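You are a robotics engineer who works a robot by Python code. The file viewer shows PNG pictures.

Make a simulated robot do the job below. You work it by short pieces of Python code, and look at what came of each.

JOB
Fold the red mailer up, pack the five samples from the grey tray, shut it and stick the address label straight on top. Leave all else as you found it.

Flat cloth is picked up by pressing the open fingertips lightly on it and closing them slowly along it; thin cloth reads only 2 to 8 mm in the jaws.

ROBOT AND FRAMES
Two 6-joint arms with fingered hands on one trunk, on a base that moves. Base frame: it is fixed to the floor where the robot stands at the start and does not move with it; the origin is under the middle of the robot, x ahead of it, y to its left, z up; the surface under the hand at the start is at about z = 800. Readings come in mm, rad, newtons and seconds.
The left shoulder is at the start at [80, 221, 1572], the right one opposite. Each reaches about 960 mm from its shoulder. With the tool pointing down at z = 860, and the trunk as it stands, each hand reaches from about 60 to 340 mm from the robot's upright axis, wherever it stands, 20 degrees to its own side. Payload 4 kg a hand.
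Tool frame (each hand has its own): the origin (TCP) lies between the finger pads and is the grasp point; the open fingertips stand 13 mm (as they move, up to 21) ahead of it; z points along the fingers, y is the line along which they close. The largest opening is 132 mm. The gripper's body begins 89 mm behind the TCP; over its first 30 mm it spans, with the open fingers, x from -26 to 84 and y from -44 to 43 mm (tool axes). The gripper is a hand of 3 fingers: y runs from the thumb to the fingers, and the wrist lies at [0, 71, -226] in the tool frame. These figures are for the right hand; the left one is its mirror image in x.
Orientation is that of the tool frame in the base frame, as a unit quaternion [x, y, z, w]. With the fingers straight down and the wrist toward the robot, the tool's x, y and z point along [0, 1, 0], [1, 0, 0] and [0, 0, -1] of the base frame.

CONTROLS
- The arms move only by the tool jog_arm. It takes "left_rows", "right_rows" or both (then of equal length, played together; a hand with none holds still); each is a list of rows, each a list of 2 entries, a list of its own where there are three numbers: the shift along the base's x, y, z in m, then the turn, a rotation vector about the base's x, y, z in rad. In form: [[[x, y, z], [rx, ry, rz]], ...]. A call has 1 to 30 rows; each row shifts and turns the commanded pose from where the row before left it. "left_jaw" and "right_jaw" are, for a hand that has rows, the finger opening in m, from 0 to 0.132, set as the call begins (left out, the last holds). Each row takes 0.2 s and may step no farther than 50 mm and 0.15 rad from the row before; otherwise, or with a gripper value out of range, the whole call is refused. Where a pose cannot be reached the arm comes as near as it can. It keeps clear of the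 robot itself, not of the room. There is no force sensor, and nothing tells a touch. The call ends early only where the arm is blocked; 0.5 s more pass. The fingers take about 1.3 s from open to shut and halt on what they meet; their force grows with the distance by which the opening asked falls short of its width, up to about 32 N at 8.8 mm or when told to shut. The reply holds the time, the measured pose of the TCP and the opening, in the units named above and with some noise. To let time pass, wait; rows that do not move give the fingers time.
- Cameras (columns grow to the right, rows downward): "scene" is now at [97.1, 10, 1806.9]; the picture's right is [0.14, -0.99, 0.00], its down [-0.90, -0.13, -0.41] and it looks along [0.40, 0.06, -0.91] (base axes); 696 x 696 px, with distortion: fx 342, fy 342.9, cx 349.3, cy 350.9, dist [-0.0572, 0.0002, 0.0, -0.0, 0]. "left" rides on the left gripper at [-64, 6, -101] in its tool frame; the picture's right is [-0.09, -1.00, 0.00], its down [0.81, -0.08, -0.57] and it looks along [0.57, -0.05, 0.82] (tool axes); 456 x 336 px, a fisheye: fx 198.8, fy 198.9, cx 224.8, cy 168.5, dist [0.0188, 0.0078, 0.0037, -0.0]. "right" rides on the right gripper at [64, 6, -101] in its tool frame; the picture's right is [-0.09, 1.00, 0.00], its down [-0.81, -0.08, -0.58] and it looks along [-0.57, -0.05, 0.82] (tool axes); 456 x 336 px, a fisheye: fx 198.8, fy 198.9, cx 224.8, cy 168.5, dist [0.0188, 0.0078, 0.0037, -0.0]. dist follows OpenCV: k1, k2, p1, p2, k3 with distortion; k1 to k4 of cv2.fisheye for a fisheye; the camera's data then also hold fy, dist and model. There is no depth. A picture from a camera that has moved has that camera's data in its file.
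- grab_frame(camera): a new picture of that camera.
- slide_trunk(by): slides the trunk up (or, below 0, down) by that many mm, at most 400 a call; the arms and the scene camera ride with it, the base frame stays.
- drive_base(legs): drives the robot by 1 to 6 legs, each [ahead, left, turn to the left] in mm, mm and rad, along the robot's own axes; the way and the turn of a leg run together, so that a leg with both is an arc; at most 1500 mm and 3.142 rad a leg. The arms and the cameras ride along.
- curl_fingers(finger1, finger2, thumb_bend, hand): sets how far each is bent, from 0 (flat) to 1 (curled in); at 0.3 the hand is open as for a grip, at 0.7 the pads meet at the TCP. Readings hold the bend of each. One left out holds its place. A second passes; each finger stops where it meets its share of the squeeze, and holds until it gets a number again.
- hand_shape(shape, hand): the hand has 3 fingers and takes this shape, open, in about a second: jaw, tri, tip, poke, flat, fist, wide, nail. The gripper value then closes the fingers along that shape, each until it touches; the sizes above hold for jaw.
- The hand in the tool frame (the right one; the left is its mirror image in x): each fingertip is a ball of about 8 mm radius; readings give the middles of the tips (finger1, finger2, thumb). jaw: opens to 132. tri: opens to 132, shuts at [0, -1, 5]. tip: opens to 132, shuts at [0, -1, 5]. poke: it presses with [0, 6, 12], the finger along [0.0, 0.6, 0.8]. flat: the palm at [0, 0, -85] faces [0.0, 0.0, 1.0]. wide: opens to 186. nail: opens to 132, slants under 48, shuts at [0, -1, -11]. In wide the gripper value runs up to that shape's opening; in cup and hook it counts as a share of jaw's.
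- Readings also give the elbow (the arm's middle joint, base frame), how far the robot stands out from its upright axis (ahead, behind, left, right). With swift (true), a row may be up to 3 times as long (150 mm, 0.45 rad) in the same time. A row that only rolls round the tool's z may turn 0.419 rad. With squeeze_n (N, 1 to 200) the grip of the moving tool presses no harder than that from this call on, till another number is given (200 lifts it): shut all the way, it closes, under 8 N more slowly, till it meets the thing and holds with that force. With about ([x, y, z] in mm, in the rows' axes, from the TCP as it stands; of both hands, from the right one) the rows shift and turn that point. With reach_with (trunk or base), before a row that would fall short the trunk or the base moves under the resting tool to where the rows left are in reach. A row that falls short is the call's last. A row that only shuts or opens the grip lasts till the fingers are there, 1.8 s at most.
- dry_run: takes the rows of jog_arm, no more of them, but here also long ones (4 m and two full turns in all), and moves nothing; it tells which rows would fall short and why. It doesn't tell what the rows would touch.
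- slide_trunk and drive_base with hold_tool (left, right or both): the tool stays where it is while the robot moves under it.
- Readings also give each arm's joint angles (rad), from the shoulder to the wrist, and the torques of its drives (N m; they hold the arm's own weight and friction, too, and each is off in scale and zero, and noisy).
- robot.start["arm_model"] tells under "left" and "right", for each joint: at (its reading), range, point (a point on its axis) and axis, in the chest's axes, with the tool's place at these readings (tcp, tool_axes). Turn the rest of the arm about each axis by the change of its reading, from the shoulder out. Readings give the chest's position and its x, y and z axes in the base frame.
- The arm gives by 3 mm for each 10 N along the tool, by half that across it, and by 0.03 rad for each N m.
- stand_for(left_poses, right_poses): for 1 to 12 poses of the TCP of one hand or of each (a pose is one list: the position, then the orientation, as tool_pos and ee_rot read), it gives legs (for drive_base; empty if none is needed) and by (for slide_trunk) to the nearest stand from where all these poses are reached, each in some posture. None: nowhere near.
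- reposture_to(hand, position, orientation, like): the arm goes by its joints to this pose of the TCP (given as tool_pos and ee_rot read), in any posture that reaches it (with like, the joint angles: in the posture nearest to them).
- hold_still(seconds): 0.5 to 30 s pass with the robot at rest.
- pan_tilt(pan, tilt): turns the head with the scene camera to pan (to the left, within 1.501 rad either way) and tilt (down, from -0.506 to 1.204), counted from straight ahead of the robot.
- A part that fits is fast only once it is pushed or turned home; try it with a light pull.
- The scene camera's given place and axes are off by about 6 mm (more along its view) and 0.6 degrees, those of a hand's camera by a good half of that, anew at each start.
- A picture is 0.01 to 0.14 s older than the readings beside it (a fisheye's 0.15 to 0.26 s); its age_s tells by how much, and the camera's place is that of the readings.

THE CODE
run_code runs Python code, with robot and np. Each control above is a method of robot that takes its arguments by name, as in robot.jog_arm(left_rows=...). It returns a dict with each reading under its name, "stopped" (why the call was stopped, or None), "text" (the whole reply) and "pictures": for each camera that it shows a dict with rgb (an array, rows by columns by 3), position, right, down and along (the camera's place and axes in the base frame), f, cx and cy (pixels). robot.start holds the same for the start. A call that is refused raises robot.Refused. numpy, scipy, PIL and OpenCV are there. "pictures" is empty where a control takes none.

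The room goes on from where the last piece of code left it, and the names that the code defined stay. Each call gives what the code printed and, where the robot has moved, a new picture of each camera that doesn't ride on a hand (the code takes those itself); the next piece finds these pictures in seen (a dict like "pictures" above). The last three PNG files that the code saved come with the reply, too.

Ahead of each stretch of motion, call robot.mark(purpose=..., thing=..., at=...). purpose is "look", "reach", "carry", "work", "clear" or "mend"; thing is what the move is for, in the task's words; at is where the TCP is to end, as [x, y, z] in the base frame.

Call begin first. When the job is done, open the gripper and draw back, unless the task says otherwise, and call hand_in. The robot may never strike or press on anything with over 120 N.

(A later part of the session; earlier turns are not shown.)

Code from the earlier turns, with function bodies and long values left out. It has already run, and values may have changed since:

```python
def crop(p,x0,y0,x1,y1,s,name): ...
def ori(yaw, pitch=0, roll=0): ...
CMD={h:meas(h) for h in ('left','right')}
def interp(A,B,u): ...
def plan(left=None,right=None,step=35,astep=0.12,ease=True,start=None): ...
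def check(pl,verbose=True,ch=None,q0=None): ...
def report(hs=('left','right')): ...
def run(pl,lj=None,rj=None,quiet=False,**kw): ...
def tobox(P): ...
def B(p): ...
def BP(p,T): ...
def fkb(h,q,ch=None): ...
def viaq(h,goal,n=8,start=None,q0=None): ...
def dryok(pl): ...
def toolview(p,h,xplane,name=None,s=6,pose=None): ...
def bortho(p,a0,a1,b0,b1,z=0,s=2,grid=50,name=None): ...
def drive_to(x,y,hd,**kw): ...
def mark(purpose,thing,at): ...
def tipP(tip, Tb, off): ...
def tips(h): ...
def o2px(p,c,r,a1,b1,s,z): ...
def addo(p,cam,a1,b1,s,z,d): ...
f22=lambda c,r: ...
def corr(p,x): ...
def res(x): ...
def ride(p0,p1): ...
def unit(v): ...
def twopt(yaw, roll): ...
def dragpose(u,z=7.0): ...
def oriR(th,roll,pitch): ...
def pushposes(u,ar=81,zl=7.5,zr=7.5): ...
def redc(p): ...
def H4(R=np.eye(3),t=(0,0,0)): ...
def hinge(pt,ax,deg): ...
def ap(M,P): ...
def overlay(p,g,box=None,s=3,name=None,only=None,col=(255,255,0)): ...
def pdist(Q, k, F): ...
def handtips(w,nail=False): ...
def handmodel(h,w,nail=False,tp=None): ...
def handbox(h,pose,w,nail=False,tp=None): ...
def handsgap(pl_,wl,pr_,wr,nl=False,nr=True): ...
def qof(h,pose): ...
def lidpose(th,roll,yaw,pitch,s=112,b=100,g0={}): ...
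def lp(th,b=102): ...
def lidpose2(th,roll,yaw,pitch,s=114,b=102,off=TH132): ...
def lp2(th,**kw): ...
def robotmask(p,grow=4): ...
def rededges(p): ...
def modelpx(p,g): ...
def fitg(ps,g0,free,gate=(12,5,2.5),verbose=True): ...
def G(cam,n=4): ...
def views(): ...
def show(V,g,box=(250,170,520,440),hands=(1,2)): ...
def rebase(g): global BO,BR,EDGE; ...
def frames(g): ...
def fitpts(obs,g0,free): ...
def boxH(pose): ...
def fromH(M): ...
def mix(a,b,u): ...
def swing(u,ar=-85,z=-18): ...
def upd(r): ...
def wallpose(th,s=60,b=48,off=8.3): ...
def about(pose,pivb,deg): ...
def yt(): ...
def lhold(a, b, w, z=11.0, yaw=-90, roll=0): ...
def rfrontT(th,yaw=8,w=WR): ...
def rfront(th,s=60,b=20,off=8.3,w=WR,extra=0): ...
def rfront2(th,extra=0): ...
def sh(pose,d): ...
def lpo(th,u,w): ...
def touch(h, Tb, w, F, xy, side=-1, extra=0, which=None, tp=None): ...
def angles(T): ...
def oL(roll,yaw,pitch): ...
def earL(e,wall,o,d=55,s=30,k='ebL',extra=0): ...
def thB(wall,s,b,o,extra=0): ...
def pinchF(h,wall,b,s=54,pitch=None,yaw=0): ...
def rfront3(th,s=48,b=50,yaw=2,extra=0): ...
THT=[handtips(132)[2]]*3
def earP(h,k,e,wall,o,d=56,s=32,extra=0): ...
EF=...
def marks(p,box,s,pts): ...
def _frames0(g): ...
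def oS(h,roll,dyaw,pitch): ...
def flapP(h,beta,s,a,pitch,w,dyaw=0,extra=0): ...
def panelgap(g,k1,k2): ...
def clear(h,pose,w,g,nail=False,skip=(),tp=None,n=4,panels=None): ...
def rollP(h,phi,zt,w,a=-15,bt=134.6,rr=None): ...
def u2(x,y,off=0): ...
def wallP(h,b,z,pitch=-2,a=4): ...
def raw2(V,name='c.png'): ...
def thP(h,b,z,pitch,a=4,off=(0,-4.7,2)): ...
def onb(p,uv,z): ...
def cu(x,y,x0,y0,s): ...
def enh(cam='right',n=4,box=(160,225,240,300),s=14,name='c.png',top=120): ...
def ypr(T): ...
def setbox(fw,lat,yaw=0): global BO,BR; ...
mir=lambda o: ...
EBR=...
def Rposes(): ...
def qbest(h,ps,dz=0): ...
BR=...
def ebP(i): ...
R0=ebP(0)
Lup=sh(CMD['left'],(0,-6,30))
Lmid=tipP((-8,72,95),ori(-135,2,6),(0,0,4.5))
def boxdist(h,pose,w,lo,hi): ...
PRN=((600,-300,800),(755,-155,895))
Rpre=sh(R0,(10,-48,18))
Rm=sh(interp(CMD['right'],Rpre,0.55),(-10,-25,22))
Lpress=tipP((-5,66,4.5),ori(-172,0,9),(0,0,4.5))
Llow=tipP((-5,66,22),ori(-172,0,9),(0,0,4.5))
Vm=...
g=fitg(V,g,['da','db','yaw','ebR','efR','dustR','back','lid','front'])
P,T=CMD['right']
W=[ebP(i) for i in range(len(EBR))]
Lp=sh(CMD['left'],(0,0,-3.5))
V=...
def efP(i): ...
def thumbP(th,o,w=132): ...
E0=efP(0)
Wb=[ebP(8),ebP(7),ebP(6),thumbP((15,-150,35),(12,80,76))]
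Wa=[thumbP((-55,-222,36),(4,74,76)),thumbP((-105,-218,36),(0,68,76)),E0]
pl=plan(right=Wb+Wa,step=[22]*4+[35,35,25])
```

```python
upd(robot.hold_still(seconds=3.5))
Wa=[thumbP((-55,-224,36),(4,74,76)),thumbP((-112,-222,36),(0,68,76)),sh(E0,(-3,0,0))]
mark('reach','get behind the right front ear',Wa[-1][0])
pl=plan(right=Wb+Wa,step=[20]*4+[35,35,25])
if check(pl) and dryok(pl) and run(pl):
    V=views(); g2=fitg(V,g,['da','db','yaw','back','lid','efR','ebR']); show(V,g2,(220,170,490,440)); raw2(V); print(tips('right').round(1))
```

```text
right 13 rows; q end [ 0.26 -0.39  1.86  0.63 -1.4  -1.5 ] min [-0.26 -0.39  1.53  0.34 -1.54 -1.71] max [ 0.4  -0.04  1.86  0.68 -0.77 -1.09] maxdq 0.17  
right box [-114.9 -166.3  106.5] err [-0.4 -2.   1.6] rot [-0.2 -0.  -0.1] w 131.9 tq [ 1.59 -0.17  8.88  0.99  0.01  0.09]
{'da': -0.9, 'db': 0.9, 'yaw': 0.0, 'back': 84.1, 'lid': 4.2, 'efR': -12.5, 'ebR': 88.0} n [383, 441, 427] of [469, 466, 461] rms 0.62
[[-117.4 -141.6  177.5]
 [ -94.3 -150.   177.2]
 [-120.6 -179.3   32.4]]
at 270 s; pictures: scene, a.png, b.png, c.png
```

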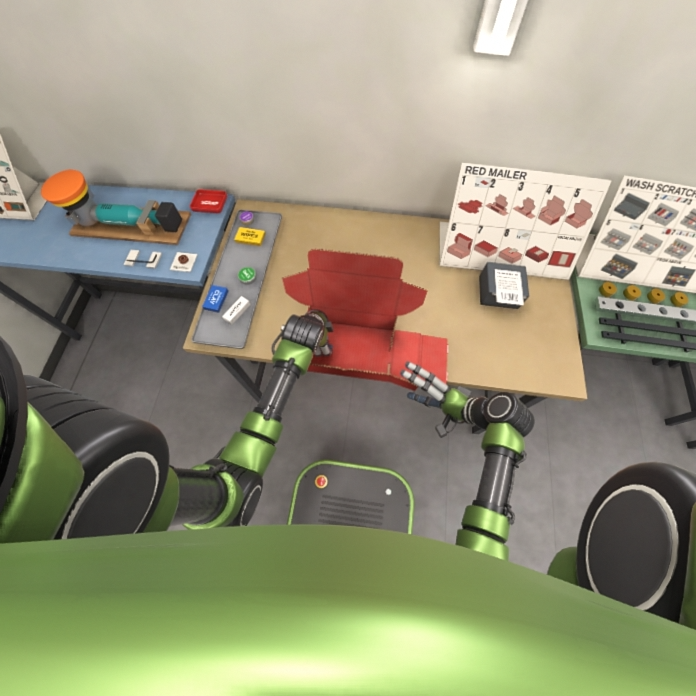

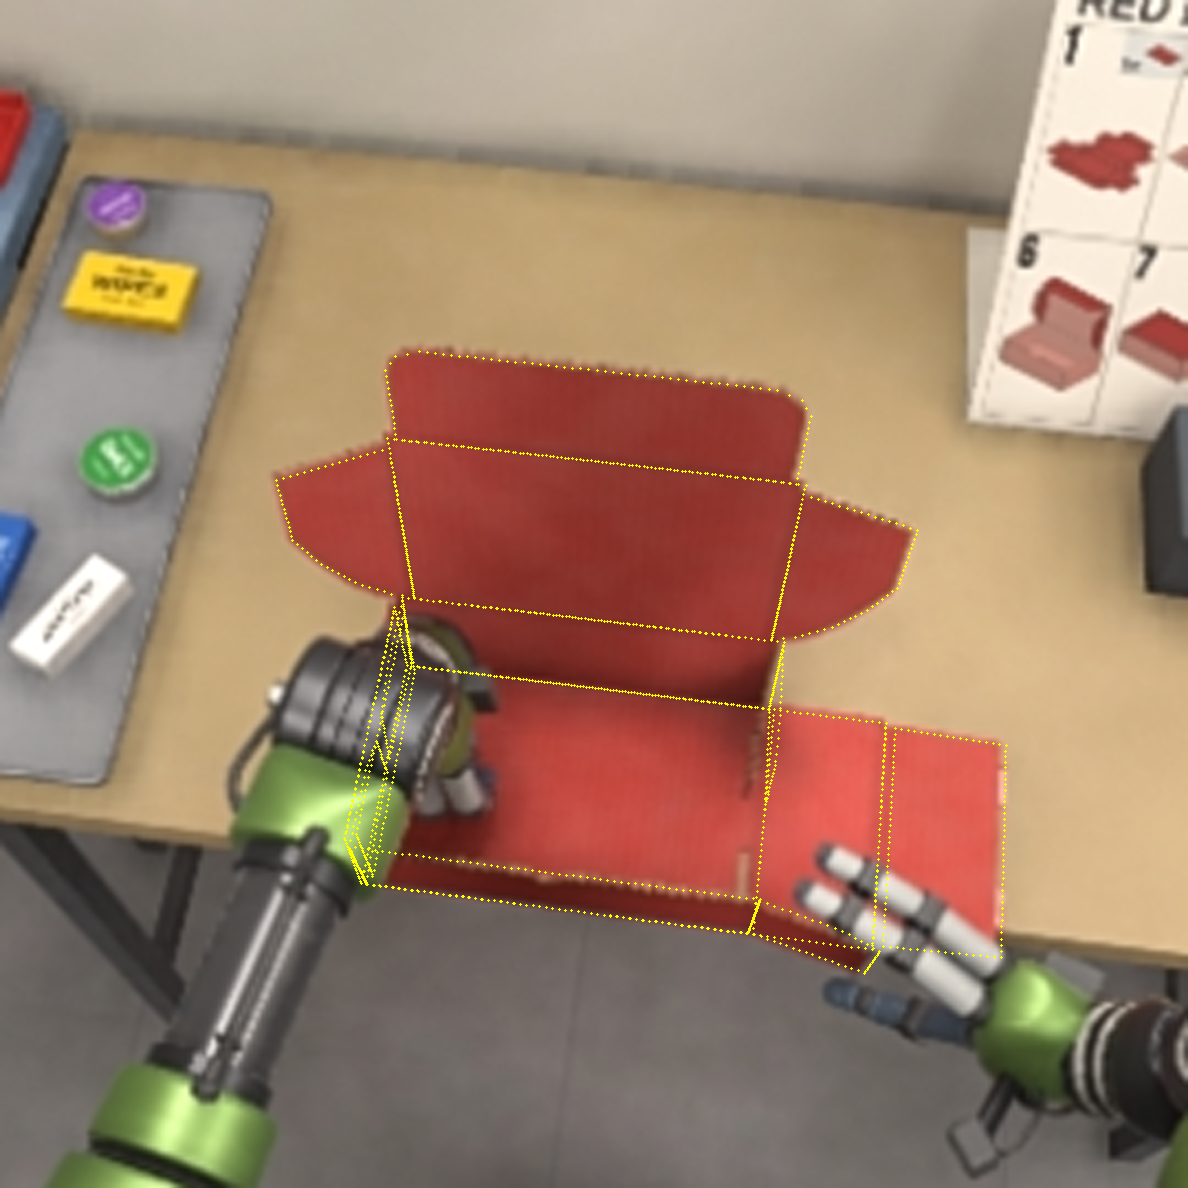

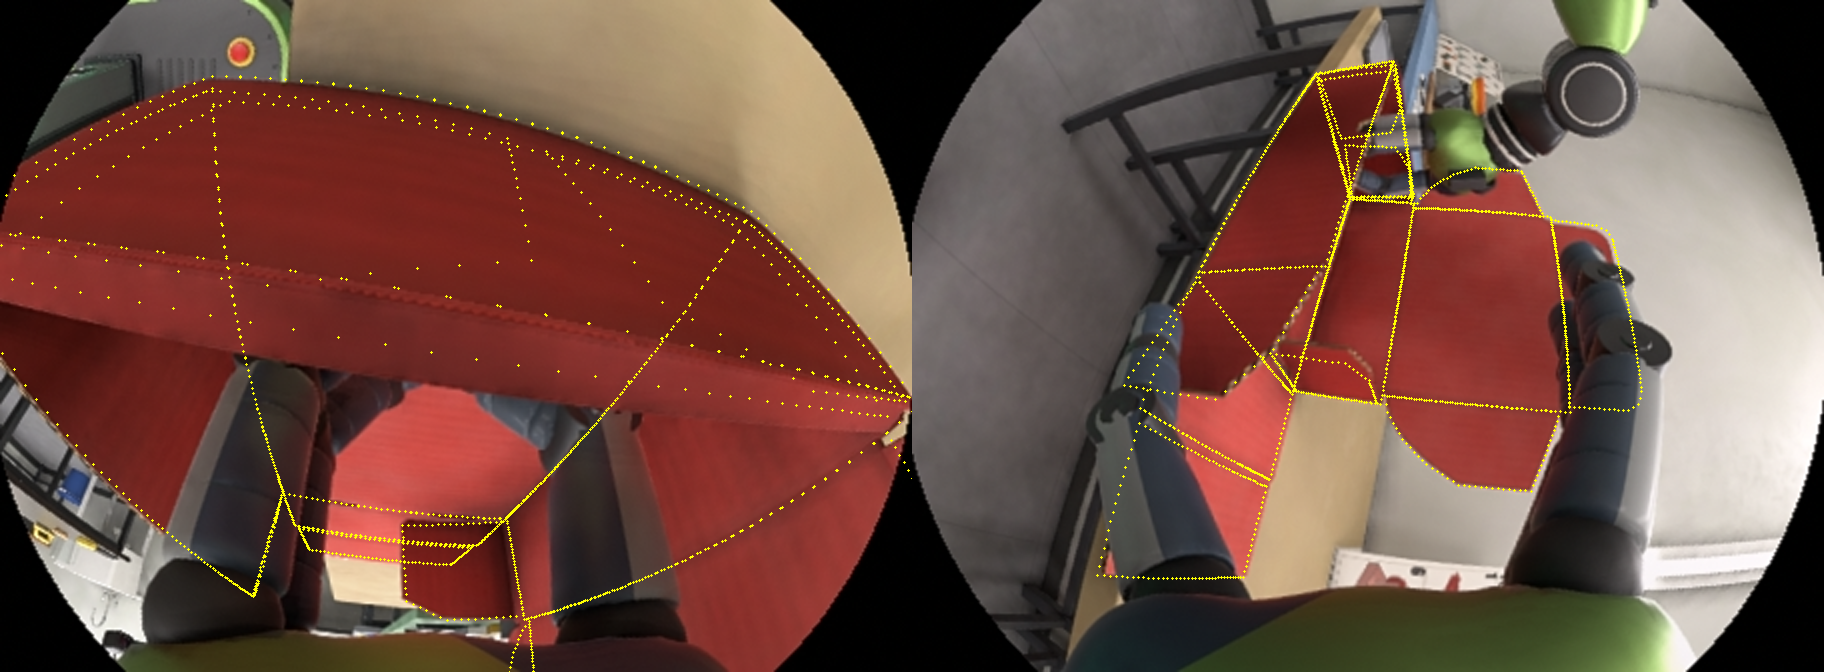

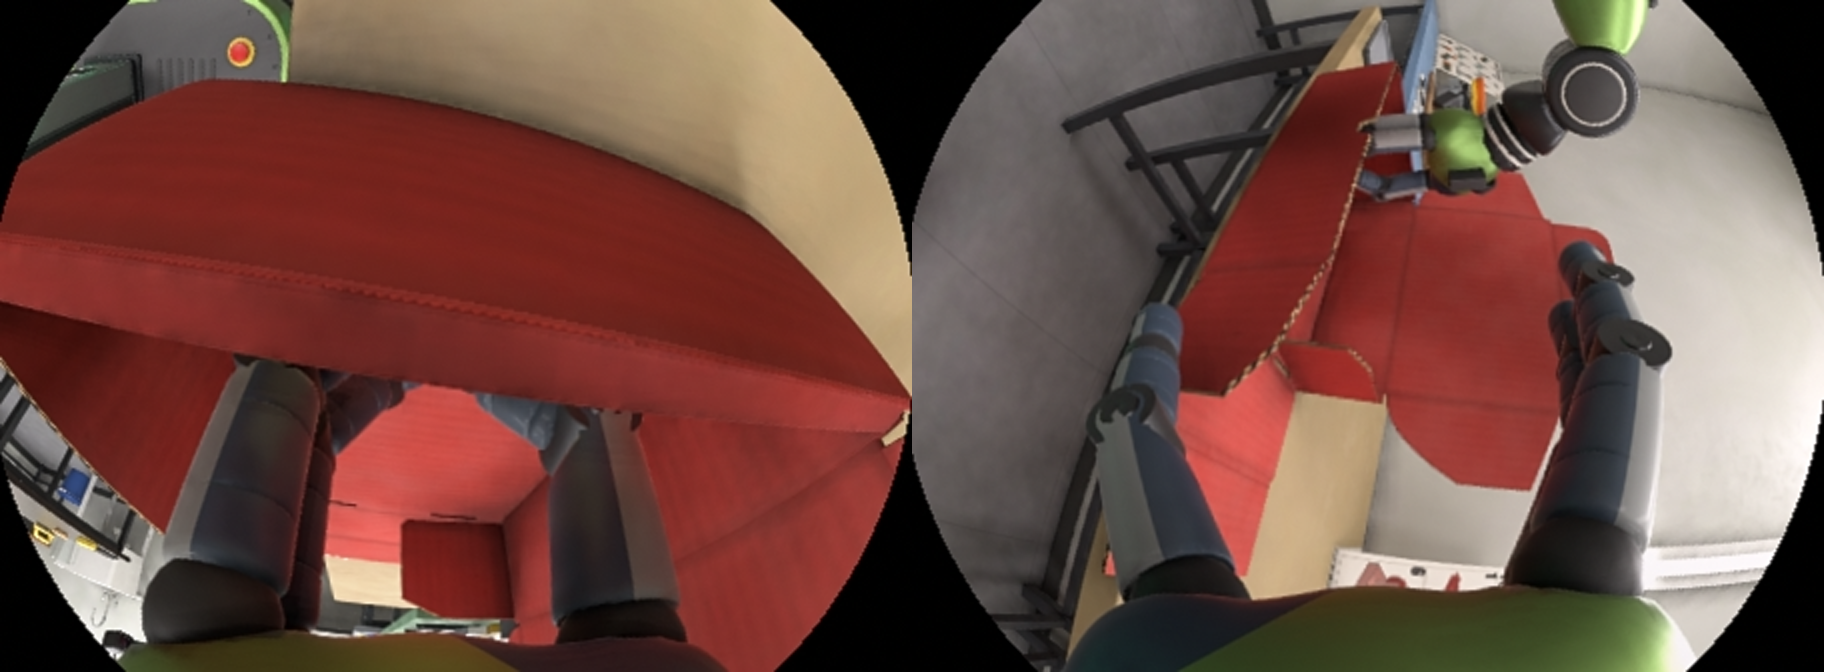

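```python
EF[-1]=(163,(0,-116,80),56,0)
W=[efP(i) for i in range(1,len(EF))]
mark('work','fold the right front ear in',W[-1][0])
pl=plan(right=W,step=20)
if check(pl) and dryok(pl) and run(pl):
    report(('left',))
    V=views(); g2=fitg(V,{**g,'efR':163},['da','db','yaw','back','lid']); show(V,g2,(220,170,490,440)); raw2(V); print(tips('right').round(1))
```

```text
right 11 rows; q end [-0.09  0.21  1.21  0.65 -1.7  -1.95] min [-0.09 -0.36  1.21  0.63 -1.7  -1.95] max [ 0.25  0.21  1.84  0.65 -1.41 -1.5 ] maxdq 0.09  
right box [-60.3 -64.7 109.3] err [ 0.3 -0.2 -0. ] rot [-0.  -0.  -0.3] w 131.9 tq [-0.15 15.73  8.37  0.95 -0.5   0.02]
left box [-5.  65.5 12.4] err [ 0.1 -1.2  7. ] rot [ 0.1 -0.4  0. ] w 0.0 tq [ 1.06  3.77  2.04 -0.81  0.26 -0.41]
{'da': 0.2, 'db': 1.0, 'yaw': 0.2, 'back': 84.9, 'lid': 3.5} n [355, 440, 335] of [450, 464, 399] rms 0.68
[[-78.5 -55.3 181.7]
 [-57.2 -43.1 181.4]
 [-56.5 -72.8  34.4]]
at 273 s; pictures: scene, a.png, b.png, c.png
```

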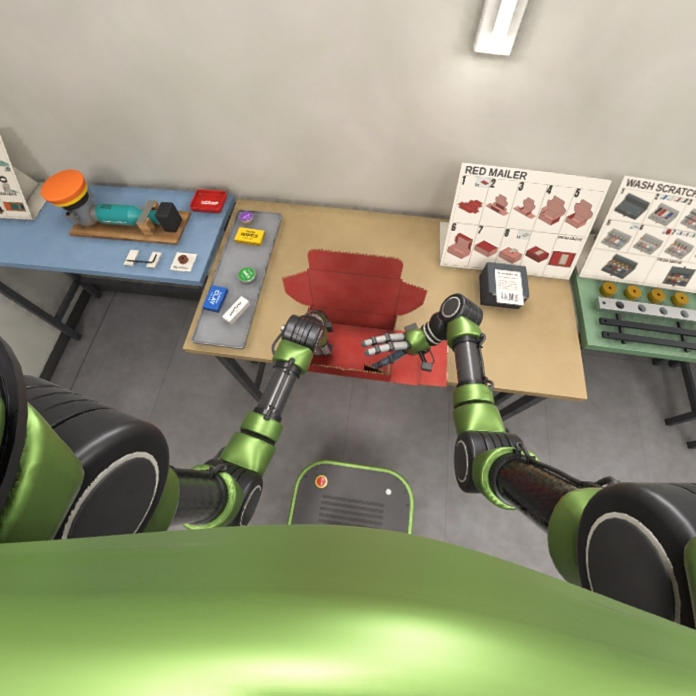

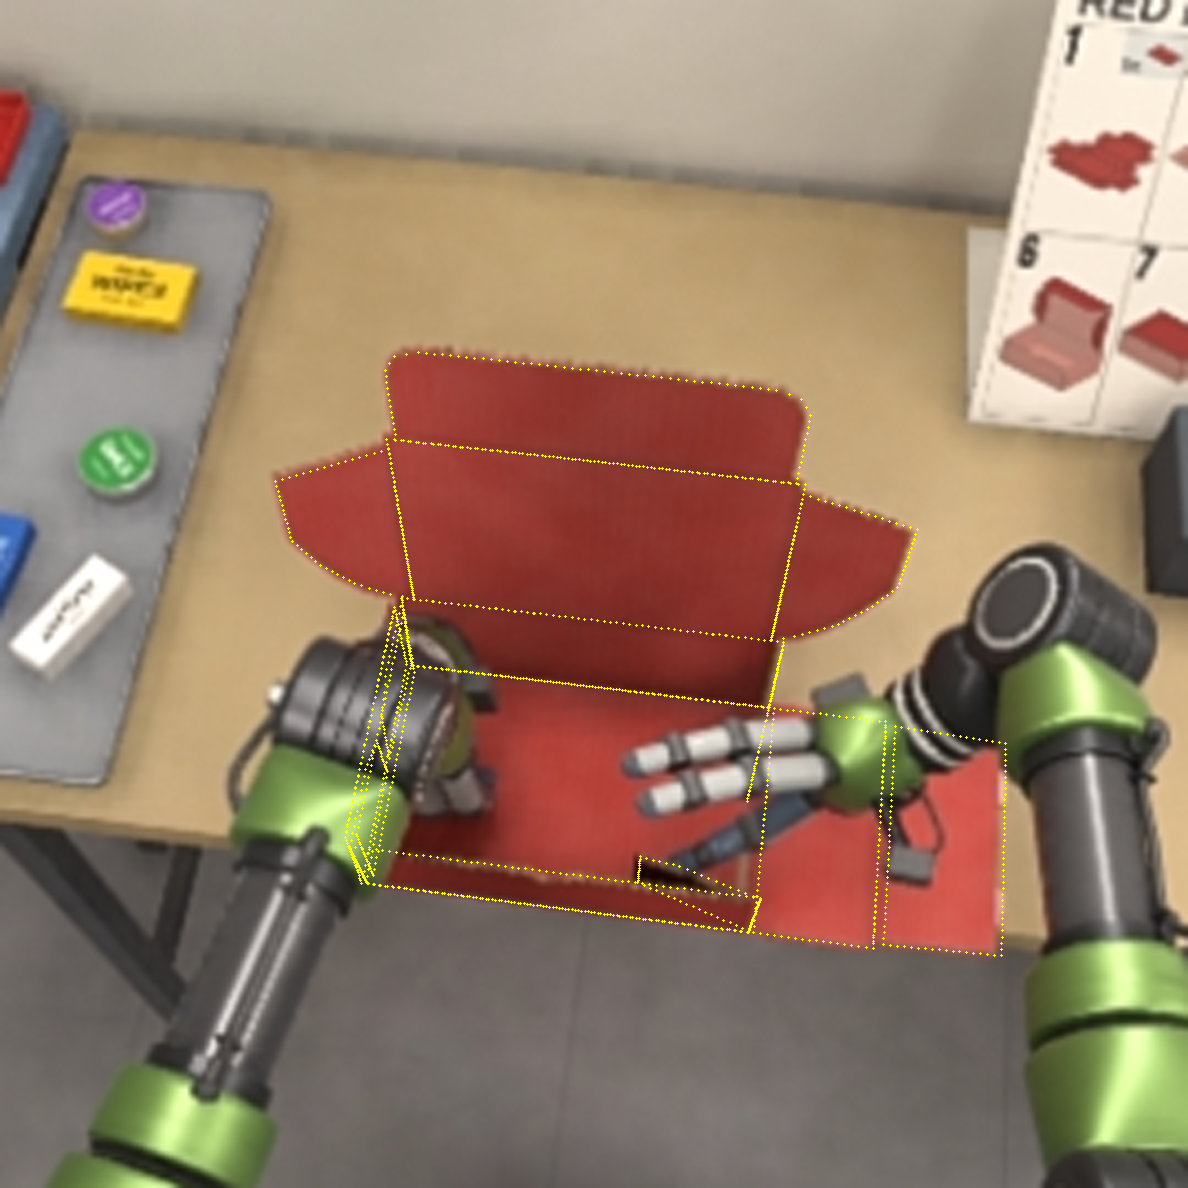

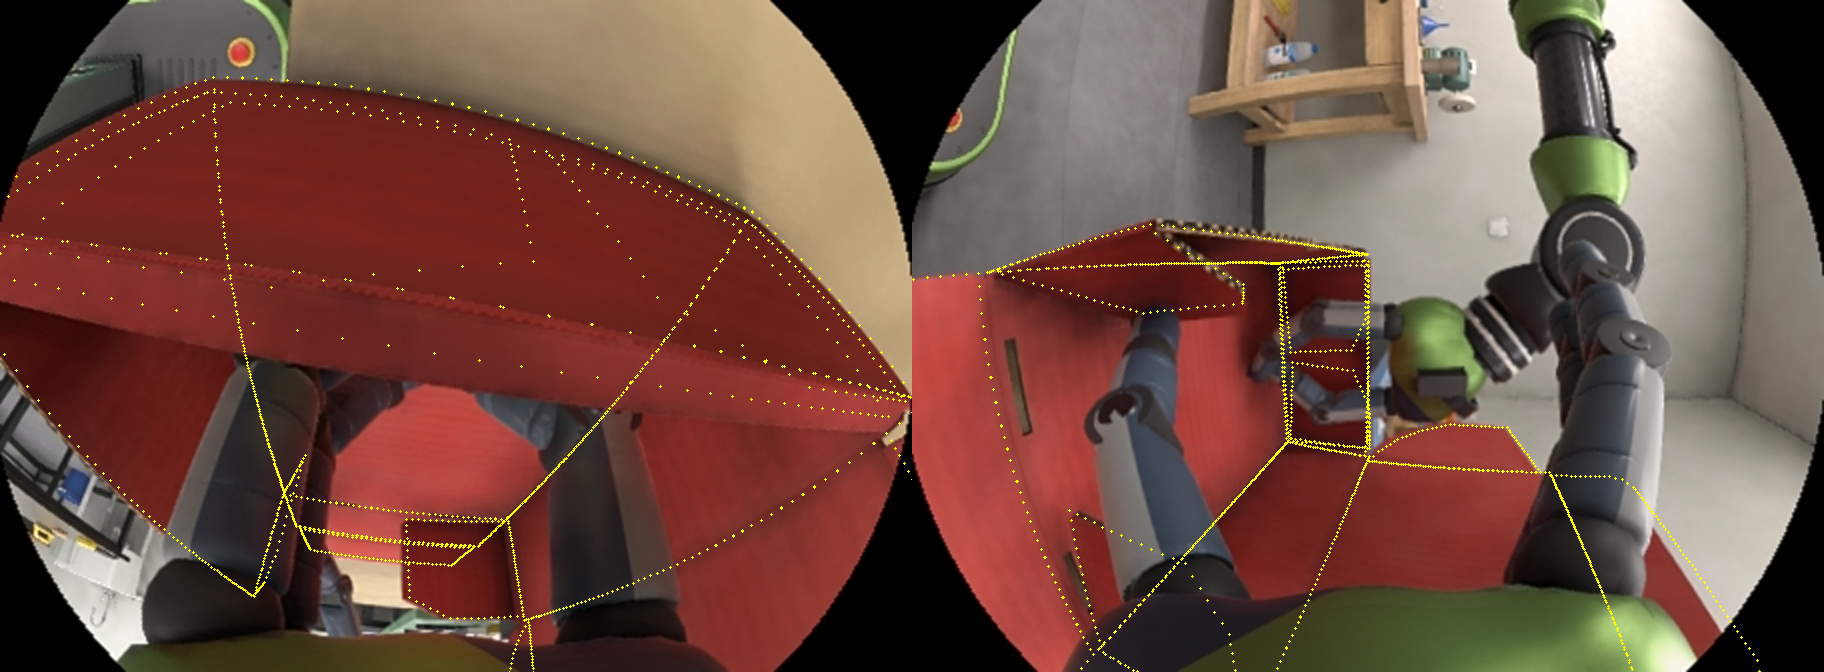

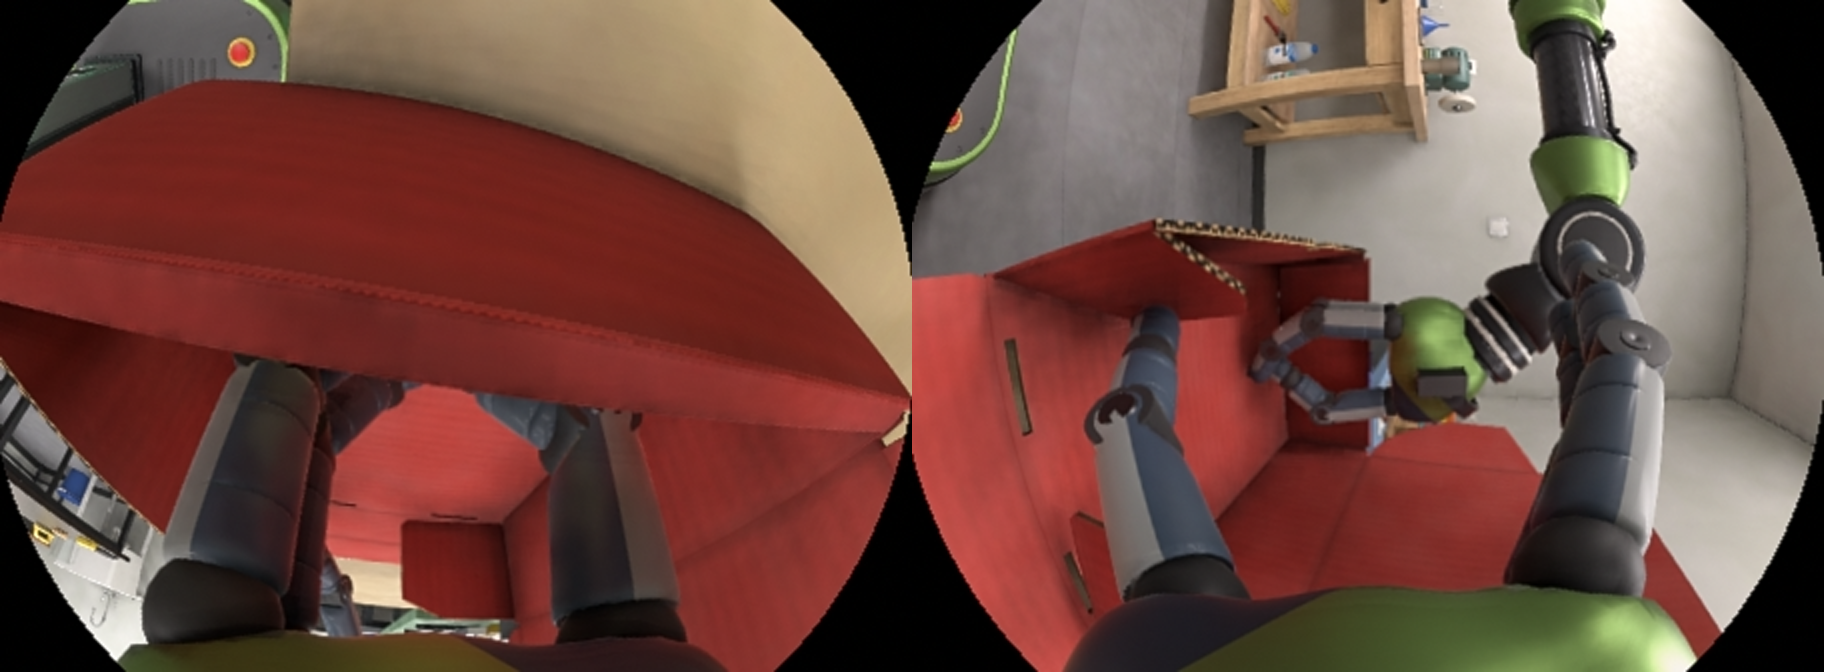

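```python
g.update(efR=95,ebR=96,back=85.5,db=0.5,da=0)
FL=[(0,141,-68.5,84,8),(8,141,-66,85,7),(18,137,-50,86,6),(30,132,-35,88,4),(45,118,-30,90,3),(60,106,-24,92,2),(75,97,-19,94,1),(86,91,-16,96,0),(89.5,50,-15,97,0)]
F0=flapP('right',0,141,-68.5,84,80,8,extra=-5)
Fpre=sh(F0,(-40,-10,0)); Fm=thumbP((-92,-240,30),(0,84,80),80)
Wb=[efP(7),efP(6),efP(5),thumbP((-42,-150,35),(0,88,77))]
pl=plan(right=Wb)
pl2=plan(right=[Fm,Fpre,F0],start={'right':Wb[-1]})
for p_ in pl2['right']: print(tobox(p_[0]).round(0),clear('right',p_,80,g,n=3),clear('right',p_,110,g,n=1))
for b,s,a,p,dy in FL:
    ps=flapP('right',b,s,a,p,80,dy); print(b,tobox(ps[0]).round(0),clear('right',ps,80,{**g,'outR':b},n=4))
```

```text
[ -48. -151.  105.] [('efR/thtip', 28.8), ('inR/thmid', 37.6), ('stripR/thmid', 37.6)] [('outR/thtip', 30.5)]
[ -62. -177.   97.] [('inR/thmid', 28.6), ('stripR/thmid', 32.5), ('table/thmid', 32.7)] [('outR/thtip', 22.3)]
[ -75. -204.   88.] [('inR/thmid', 20.1), ('stripR/thtip', 28.9), ('outR/thtip', 29.8)] [('inR/thtip', 14.1)]
[ -89. -230.   80.] [('inR/thmid', 18.5), ('stripR/thtip', 33.4), ('table/thmid', 34.7)] [('inR/thtip', 11.0)]
[ -98. -252.   61.] [('inR/thtip', 16.2), ('table/thtip', 36.6), ('stripR/thtip', 44.3)] [('inR/thtip', 14.4)]
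[-107. -272.   39.] [('inR/thtip', 24.6), ('table/thtip', 43.1), ('stripR/thtip', 64.2)] [('inR/thtip', 32.1)]
[ -83. -269.   36.] [('inR/thtip', 7.4), ('table/thtip', 19.5), ('stripR/thtip', 55.6)] [('table/thtip', 19.7)]
[ -68. -265.   36.] [('table/thtip', 4.5), ('inR/thtip', 5.1), ('stripR/thtip', 51.7)] [('table/thtip', 4.7)]
0 [ -68. -265.   41.] [('inR/thtip', 0.1), ('table/thtip', 4.5), ('stripR/thtip', 50.7), ('outR/thtip', 57.1)]
8 [ -66. -266.   61.] [('inR/thtip', 0.0), ('table/thmid', 4.6), ('stripR/thtip', 50.7), ('outR/thtip', 57.1)]
18 [ -50. -259.   84.] [('inR/thtip', 0.0), ('table/thmid', 11.5), ('stripR/thtip', 46.7), ('outR/thtip', 53.1)]
30 [ -35. -247.  108.] [('inR/thtip', 0.0), ('table/thmid', 34.3), ('stripR/thtip', 41.8), ('outR/thtip', 48.2)]
45 [ -30. -220.  127.] [('inR/thtip', -0.0), ('stripR/thtip', 28.1), ('outR/thtip', 34.4), ('table/thmid', 51.5)]
60 [ -24. -192.  137.] [('inR/thtip', -0.0), ('stripR/thtip', 16.7), ('outR/thtip', 22.8), ('table/thmid', 60.2)]
75 [ -19. -167.  141.] [('inR/thtip', -0.0), ('stripR/thtip', 8.6), ('outR/thtip', 14.4), ('efR/thtip', 38.6)]
86 [ -16. -150.  140.] [('inR/thtip', -0.0), ('stripR/thtip', 3.9), ('outR/thtip', 9.1), ('efR/thtip', 23.9)]
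89.5 [ -15. -145.   99.] [('outR/thtip', 0.0), ('efR/thtip', 9.7), ('inR/f1tip', 10.9), ('stripR/thtip', 17.3)]
at 273 s; pictures: none, as the robot has not moved
```

```python
upd(robot.hold_still(seconds=3.0))
mark('reach','get the thumb under the right side flap',F0[0])
pl=plan(right=Wb,step=20)
if check(pl) and run(pl,quiet=True):
    pl=plan(right=[Fm,Fpre],step=32)
    if check(pl) and dryok(pl): run(pl,rj=80)
V=views(); g2=fitg(V,g,['da','db','yaw','back','lid']); show(V,g2,(220,170,490,440)); raw2(V); print(tips('right').round(1))
```

```text
right 6 rows; q end [ 0.13 -0.02  1.53  0.64 -1.59 -1.69] min [-0.07 -0.02  1.23  0.63 -1.69 -1.92] max [ 0.13  0.21  1.53  0.65 -1.59 -1.69] maxdq 0.08  
right 7 rows; q end [ 0.62 -0.01  1.21  0.66 -1.62 -2.16] min [ 0.17 -0.07  1.21  0.64 -1.65 -2.16] max [ 0.62 -0.01  1.53  0.66 -1.59 -1.72] maxdq 0.12  
right box [-107.7 -275.7   36.2] err [ 0.6 -0.4  0.3] rot [ 0.1 -0.1 -0.4] w 81.3 tq [ 0.54  8.19  8.35  0.73 -0.37  0.17]
{'da': -0.6, 'db': 1.1, 'yaw': 0.2, 'back': 83.9, 'lid': 4.5} n [395, 448, 354] of [482, 472, 354] rms 0.65
[[-118.1 -264.    83.3]
 [ -94.5 -266.8   82.6]
 [-107.7 -276.2  -12.8]]
at 280 s; pictures: scene, a.png, b.png, c.png
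```

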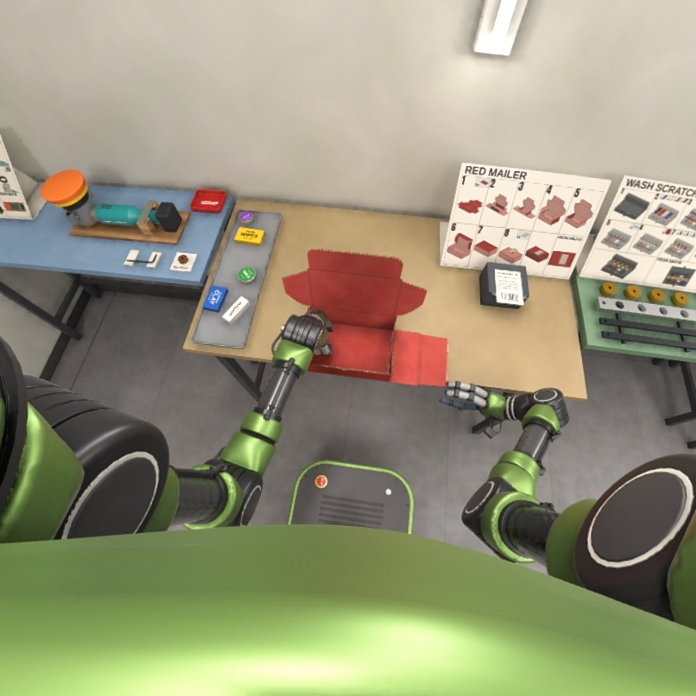

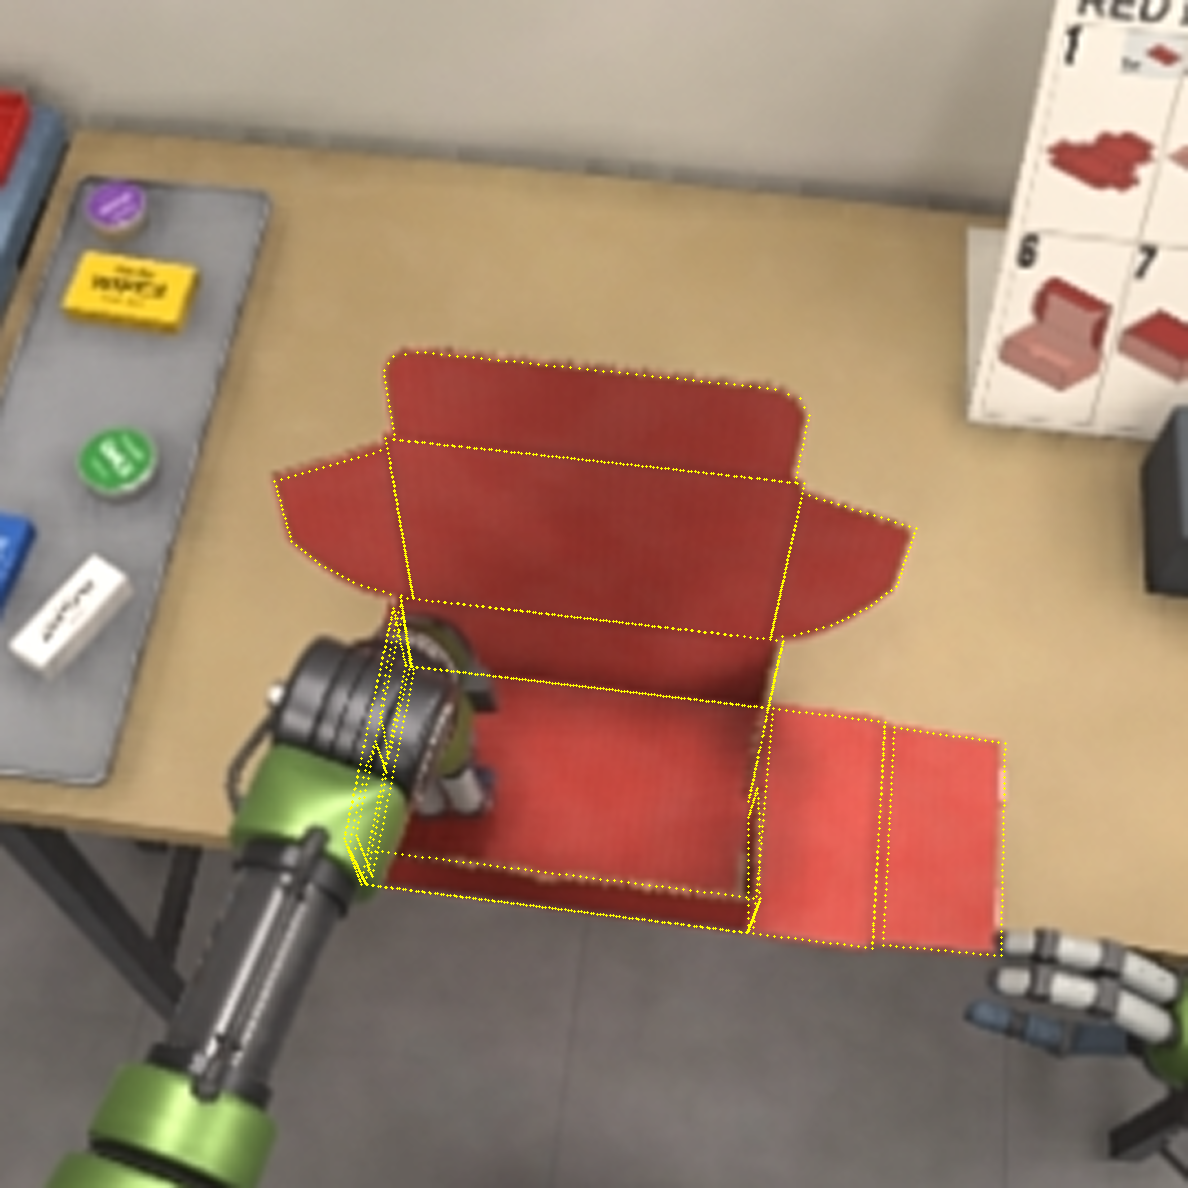

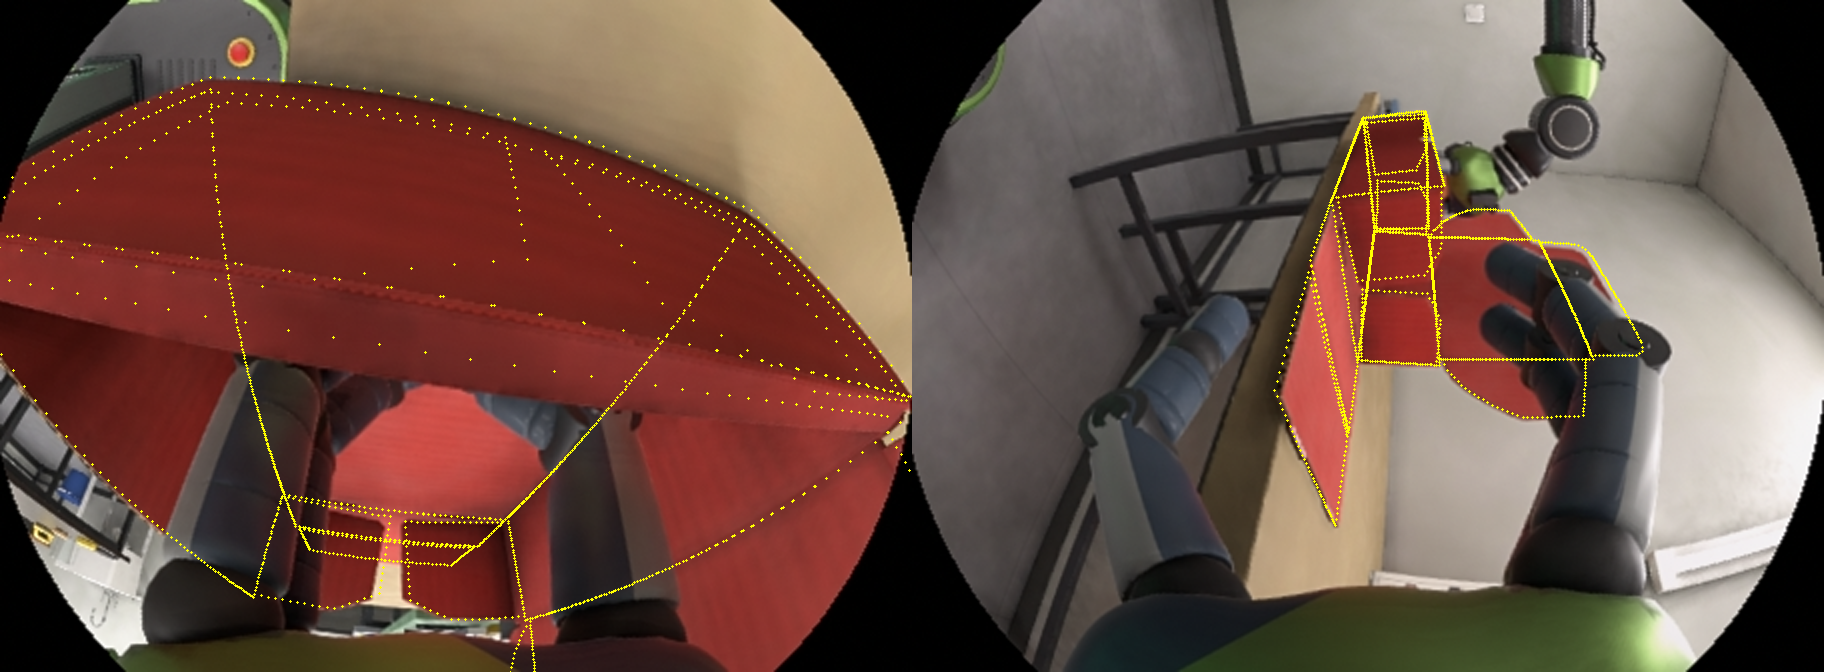

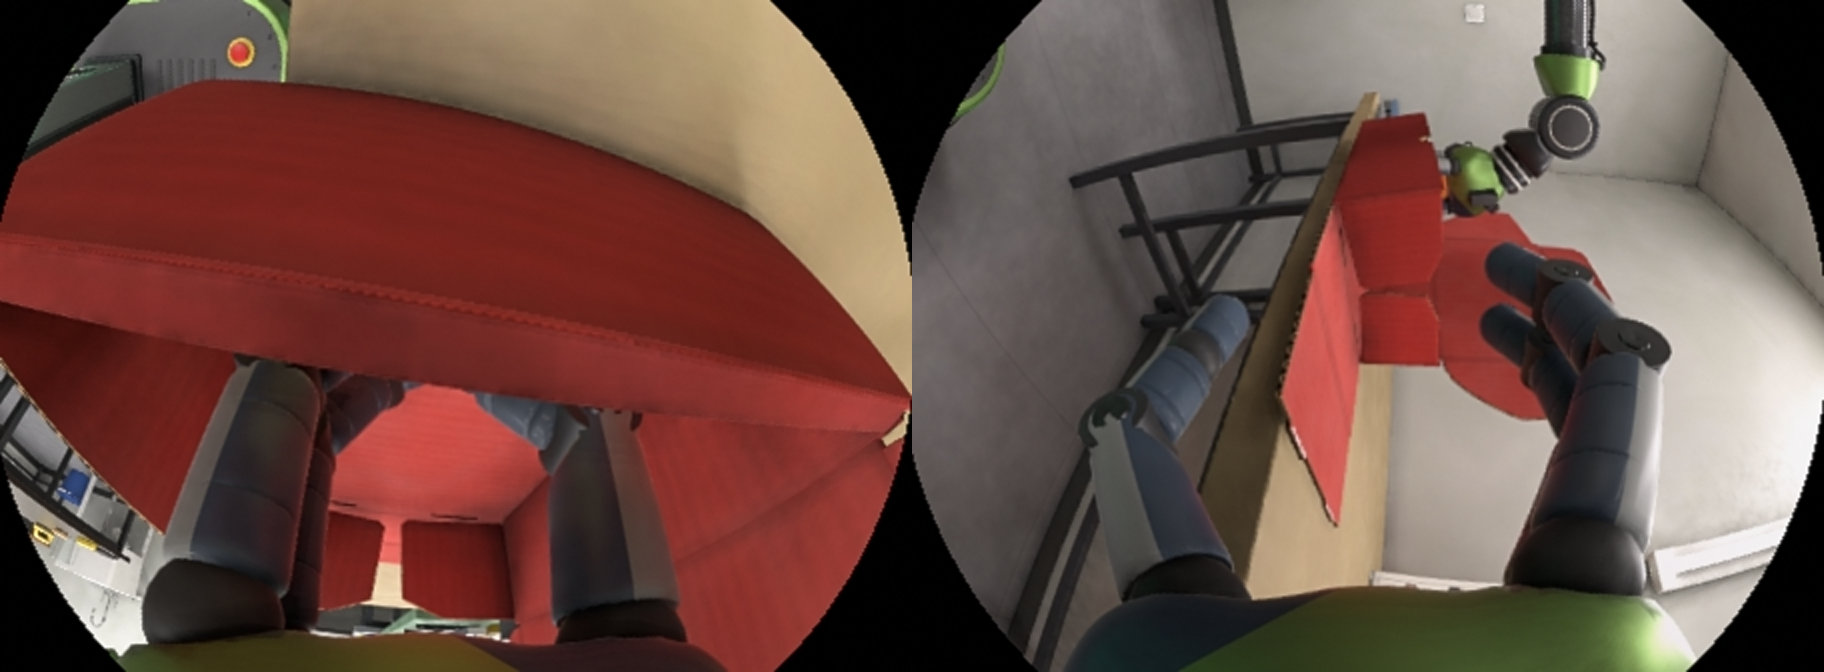

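```python
g.update(efR=92)
W=[F0]+[flapP('right',b,s,a,p,80,dy) for b,s,a,p,dy in FL[1:6]]
mark('work','raise the right side wall',flapP('right',89.5,50,-15,97,80,0)[0])
pl=plan(right=W,step=[14,12,16,20,20,20])
if check(pl) and dryok(pl) and run(pl):
    report(('left',))
    V=views(); g2=fitg(V,{**g,'outR':60},['da','db','yaw','outR','inR']); show(V,g2,(220,170,490,440)); raw2(V); print(tips('right').round(1))
```

```text
right 13 rows; q end [ 0.32  0.1   1.31  0.86 -1.7  -1.88] min [ 0.32  0.01  1.14  0.67 -1.71 -2.15] max [ 0.6   0.11  1.31  0.86 -1.57 -1.88] maxdq 0.04  
right box [ -25.2 -193.3  136.9] err [-1.  -0.9 -0.2] rot [-0.1  0.2 -0.1] w 79.6 tq [-0.35 13.13  9.04  1.47 -0.18  0.17]
left box [-4.3 65.5 13. ] err [ 0.8 -1.2  7.6] rot [ 0.1 -0.4  0. ] w 0.0 tq [ 0.78  3.5   1.55 -0.55  0.22 -0.38]
{'da': -0.3, 'db': -0.2, 'yaw': 0.5, 'outR': 56.7, 'inR': 10.0} n [349, 410, 589] of [435, 435, 590] rms 0.79
[[ -36.8 -189.2  185. ]
 [ -13.  -189.3  184.2]
 [ -24.9 -188.5   89.4]]
at 283 s; pictures: scene, a.png, b.png, c.png
```

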